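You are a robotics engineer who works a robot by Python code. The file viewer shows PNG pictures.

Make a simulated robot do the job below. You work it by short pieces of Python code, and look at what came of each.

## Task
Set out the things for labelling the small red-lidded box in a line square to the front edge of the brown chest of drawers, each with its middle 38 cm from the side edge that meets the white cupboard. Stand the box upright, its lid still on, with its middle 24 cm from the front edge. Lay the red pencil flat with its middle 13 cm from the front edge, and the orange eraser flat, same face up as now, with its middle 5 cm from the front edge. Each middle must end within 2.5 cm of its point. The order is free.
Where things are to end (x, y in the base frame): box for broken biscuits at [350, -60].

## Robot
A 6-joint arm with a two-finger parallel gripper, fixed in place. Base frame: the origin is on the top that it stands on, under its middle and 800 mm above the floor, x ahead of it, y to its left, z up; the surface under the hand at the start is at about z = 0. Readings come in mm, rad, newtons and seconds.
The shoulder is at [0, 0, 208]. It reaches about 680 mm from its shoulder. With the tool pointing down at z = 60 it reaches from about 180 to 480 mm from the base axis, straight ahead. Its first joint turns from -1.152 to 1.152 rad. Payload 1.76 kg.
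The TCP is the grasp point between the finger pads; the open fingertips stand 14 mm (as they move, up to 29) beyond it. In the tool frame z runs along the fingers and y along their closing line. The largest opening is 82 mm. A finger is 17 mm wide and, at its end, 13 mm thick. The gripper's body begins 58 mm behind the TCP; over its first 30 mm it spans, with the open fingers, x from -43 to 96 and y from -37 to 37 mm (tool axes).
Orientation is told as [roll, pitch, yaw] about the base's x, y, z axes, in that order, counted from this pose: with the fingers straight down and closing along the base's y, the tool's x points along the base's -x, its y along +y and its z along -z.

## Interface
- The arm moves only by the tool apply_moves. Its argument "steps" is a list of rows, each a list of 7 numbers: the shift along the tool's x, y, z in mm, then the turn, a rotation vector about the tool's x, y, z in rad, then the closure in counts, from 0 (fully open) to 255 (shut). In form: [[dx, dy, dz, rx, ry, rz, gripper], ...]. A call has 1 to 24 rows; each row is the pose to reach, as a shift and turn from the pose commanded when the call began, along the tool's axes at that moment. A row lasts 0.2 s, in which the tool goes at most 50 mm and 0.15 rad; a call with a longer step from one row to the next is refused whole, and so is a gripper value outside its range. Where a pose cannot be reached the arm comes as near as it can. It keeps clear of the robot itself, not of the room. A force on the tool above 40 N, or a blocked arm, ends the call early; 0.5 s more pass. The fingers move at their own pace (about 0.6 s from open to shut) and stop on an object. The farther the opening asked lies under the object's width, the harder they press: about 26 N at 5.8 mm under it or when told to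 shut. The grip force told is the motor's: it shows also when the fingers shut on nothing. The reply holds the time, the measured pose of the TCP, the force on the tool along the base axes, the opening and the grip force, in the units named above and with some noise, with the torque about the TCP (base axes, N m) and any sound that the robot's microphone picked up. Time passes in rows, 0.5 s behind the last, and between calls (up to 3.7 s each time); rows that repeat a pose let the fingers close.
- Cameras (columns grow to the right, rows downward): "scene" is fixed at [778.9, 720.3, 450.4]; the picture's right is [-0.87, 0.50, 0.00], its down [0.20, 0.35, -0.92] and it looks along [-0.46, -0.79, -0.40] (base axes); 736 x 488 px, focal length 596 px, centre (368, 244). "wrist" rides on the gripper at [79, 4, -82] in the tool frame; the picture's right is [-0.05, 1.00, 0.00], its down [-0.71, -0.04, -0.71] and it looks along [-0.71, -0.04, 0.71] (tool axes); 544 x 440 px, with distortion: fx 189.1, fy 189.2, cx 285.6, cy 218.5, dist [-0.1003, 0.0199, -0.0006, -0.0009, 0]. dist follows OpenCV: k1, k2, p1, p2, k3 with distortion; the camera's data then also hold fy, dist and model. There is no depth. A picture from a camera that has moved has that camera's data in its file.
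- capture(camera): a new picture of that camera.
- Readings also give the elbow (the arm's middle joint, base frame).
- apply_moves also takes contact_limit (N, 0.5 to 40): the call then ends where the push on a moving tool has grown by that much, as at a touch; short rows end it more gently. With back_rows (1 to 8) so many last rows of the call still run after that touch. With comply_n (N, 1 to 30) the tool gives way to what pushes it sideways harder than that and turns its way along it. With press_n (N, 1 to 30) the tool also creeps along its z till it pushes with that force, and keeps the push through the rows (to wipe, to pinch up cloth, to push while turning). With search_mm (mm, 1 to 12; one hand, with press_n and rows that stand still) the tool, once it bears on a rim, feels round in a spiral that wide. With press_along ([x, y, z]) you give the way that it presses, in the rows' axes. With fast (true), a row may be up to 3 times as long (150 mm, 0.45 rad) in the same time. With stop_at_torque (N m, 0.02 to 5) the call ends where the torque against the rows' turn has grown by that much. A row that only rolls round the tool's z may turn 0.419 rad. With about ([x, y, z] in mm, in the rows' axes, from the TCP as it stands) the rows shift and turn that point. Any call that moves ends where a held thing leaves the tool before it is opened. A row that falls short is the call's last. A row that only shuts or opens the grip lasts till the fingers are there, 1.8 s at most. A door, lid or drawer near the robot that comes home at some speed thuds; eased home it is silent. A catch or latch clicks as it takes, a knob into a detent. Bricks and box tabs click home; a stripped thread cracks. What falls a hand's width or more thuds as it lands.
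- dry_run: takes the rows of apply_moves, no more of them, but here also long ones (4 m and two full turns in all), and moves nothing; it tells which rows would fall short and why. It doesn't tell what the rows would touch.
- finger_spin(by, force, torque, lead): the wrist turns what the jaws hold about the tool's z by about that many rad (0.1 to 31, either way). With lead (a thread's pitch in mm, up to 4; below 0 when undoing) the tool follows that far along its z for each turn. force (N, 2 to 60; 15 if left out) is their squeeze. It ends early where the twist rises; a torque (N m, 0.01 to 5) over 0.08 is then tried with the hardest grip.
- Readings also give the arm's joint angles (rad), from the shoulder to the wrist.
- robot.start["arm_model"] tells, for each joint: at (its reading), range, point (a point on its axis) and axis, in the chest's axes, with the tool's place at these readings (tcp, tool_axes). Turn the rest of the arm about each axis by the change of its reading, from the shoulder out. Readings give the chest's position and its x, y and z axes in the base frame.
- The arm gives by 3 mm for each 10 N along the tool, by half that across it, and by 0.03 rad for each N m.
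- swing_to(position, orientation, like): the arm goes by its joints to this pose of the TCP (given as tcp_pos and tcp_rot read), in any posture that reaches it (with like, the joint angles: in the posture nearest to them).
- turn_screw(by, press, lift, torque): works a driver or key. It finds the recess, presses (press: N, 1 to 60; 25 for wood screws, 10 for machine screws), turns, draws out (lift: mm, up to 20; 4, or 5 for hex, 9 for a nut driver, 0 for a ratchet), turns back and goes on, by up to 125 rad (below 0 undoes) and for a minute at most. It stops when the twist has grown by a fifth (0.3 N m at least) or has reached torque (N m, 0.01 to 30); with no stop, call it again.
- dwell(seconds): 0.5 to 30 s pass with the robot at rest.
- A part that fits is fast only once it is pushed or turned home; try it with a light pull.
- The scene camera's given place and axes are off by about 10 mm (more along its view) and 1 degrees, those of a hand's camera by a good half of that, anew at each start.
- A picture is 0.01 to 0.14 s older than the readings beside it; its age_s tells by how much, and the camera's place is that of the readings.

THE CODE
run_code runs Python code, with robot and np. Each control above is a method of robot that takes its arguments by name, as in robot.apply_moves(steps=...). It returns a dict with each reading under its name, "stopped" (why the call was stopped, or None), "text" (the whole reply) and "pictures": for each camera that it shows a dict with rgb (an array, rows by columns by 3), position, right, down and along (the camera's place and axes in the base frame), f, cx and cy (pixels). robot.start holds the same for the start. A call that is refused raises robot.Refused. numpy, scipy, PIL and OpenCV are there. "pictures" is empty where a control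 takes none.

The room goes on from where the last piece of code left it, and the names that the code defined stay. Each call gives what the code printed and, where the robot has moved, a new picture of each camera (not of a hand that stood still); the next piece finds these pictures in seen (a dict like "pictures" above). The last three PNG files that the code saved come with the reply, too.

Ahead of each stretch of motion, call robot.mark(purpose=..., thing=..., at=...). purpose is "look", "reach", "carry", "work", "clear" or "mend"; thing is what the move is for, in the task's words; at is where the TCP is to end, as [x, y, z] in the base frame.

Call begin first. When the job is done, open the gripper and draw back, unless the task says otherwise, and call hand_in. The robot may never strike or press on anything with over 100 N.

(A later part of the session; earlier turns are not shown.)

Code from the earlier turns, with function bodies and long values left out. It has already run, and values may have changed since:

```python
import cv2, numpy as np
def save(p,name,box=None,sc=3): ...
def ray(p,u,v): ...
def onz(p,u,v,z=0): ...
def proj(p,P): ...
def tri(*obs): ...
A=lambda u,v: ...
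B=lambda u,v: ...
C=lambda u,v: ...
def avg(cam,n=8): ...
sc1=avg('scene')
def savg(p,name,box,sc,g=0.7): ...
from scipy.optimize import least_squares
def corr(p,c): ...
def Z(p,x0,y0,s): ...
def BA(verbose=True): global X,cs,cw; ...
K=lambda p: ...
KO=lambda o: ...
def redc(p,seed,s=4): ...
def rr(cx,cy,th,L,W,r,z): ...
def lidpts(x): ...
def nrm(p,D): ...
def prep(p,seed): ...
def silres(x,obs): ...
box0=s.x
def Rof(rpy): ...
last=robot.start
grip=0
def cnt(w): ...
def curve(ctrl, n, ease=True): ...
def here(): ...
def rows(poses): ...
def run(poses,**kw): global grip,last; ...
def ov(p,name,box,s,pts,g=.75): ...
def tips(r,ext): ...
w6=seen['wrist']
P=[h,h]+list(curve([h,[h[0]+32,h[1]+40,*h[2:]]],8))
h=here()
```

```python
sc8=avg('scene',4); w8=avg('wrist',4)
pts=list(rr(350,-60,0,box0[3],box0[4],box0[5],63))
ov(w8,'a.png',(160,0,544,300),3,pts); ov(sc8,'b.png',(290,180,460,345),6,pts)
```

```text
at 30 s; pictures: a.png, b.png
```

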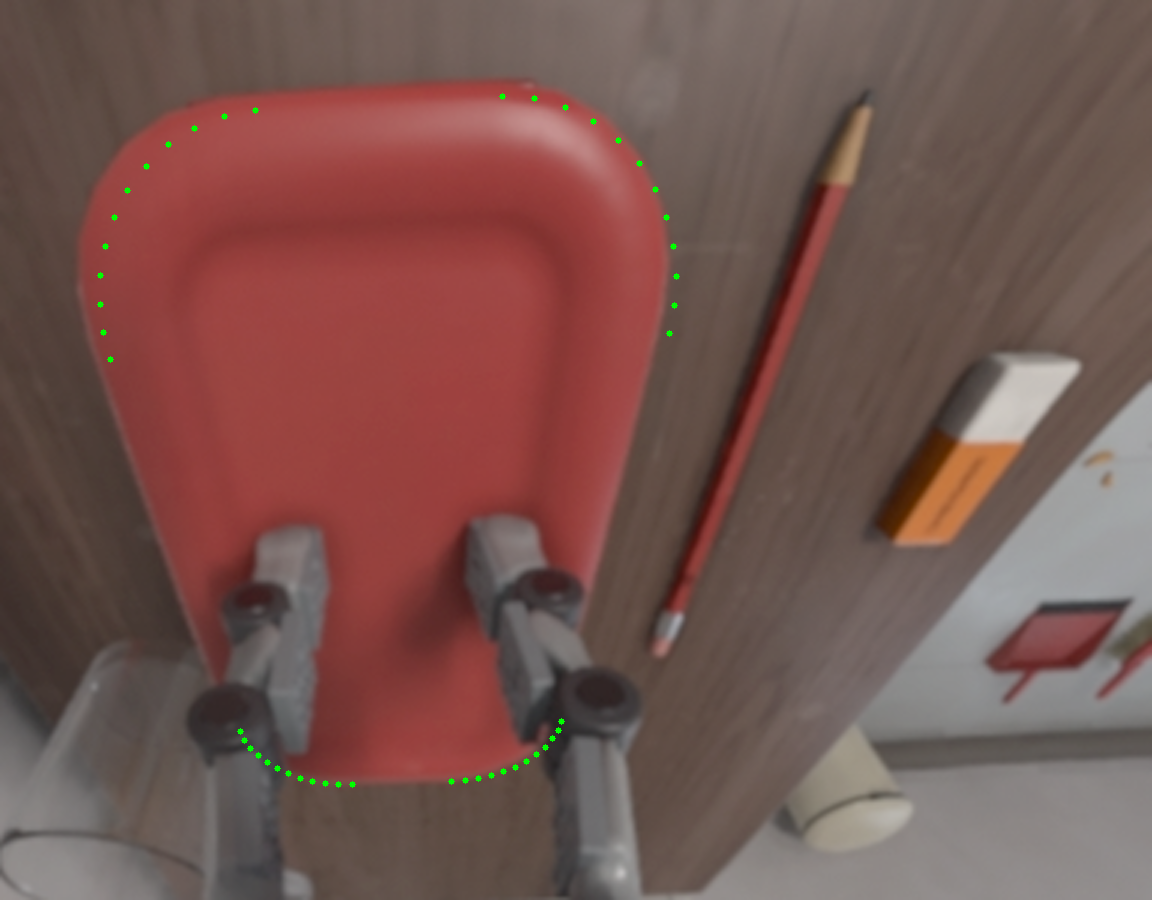

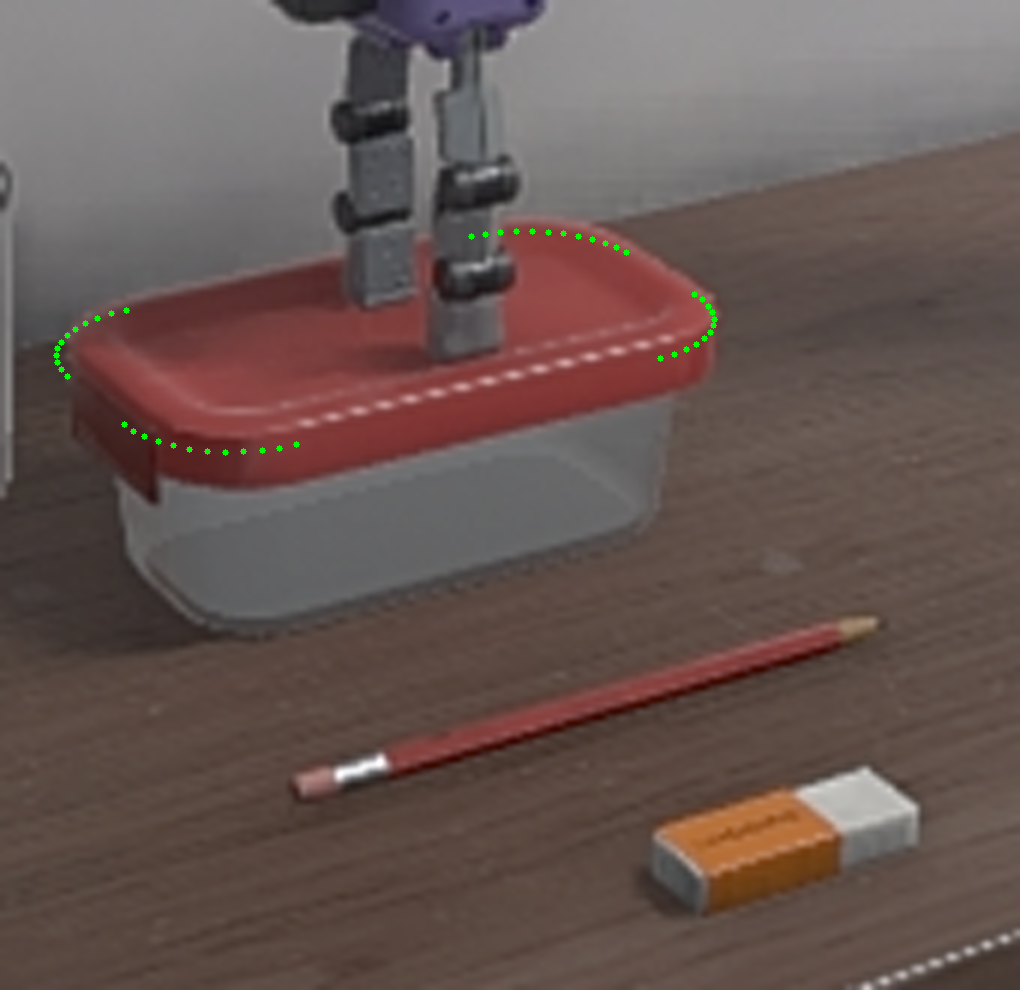

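```python
robot.mark(purpose='clear',thing='small red-lidded box',at=[315,-50,220])
h=here()
r=run(curve([h,[h[0],h[1],160,0,0,0,grip],[315,-50,220,0,0,0,0]],7))
sc9=avg('scene',6); w9=avg('wrist',6)
ob=[prep(sc9,(355,235))]
s=least_squares(lambda x:silres(np.r_[x,box0[3:]],ob),[350,-60,0],loss='cauchy',f_scale=.7,x_scale=[1,1,.01]); print('box',s.x[:2],np.degrees(s.x[2]))
b=Z(sc9,290,180,6)
print('pencil',(onz(*KO(b(294,787)),3.6)+onz(*KO(b(886,621)),3.6))/2)
print('eraser',np.mean([onz(*KO(b(*c)),11) for c in [(653,836),(708,877),(918,808),(866,768)]],0))
ov(sc9,'a.png',(80,130,480,360),3,[np.array(p) for p in [(350,-60,63),(350,50,4),(350,130,11)]])
save(np.clip(abs(sc9['rgb'].astype(int)-sc1['rgb'])*4,0,255).astype(np.uint8),'b.png',None,1)
```

```text
clock: 31.4
tcp_pos: [315.7, -51.2, 217.9]
tcp_rot: [-0.001, -0.006, -0.003]
wrist_force: [-0.3, 1.2, -0.2]
moment: [-0.02, 0.01, -0.04]
width: 81.9
grasp_force: 0.0
joint angles: [0.159, 0.192, 0.0, 1.55, 0.003, 1.395, -0.159]
elbow: [66.2, -10.4, 429.6]
joints allow a turn about the tool's z of: [3.142, -2.793]
chest position: [-0.3, 0.3, 208.1]
chest axes: [[1.0, 0.0, 0.0], [0.0, 1.0, 0.0], [0.0, 0.0, 1.0]]
box [347.3 -61.2] -0.1224418263903854
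pencil [349.8  49.1   3.6]
eraser [350.4 130.2  11. ]
at 31 s; pictures: scene, wrist, a.png, b.png
```

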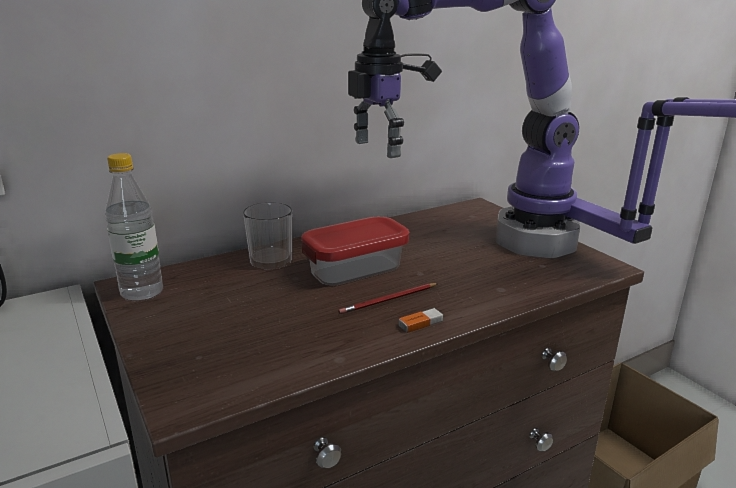

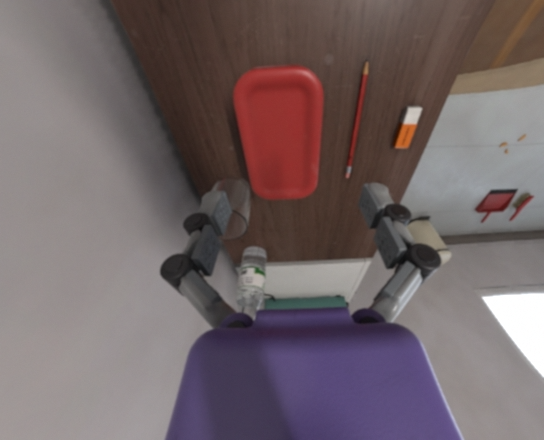

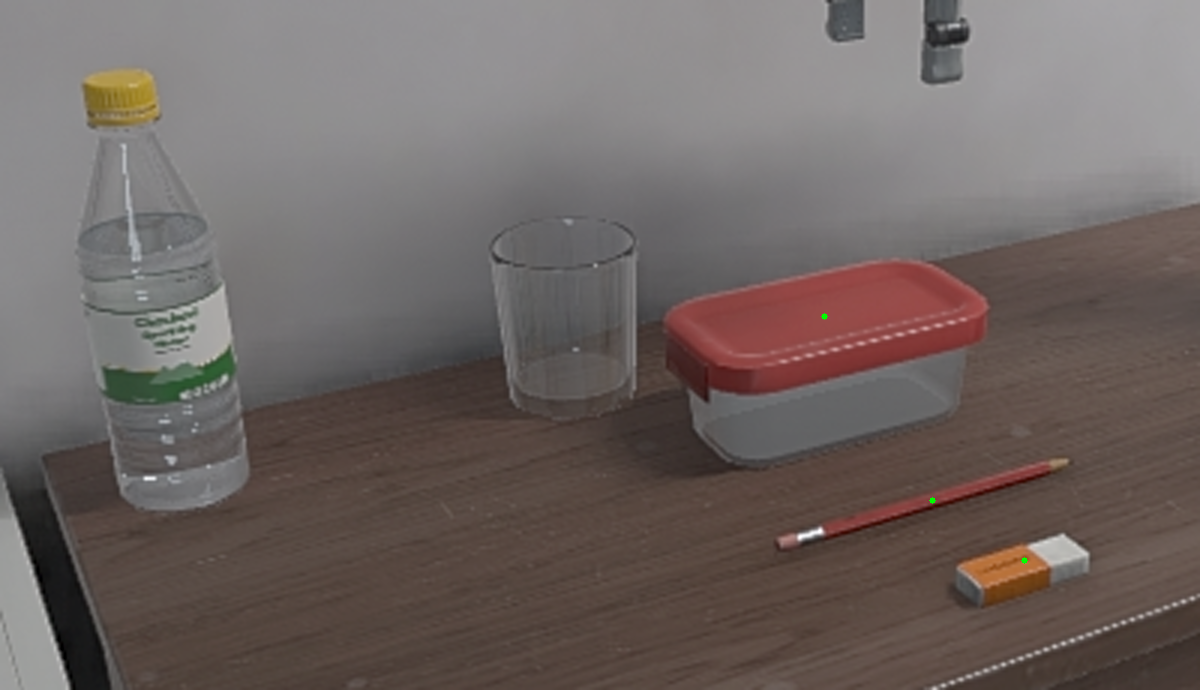

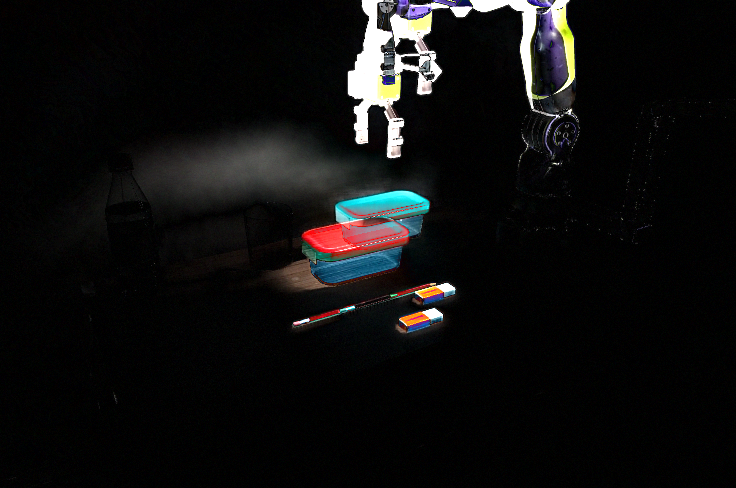

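Request:
hand_in()

```text
Handed in.
```

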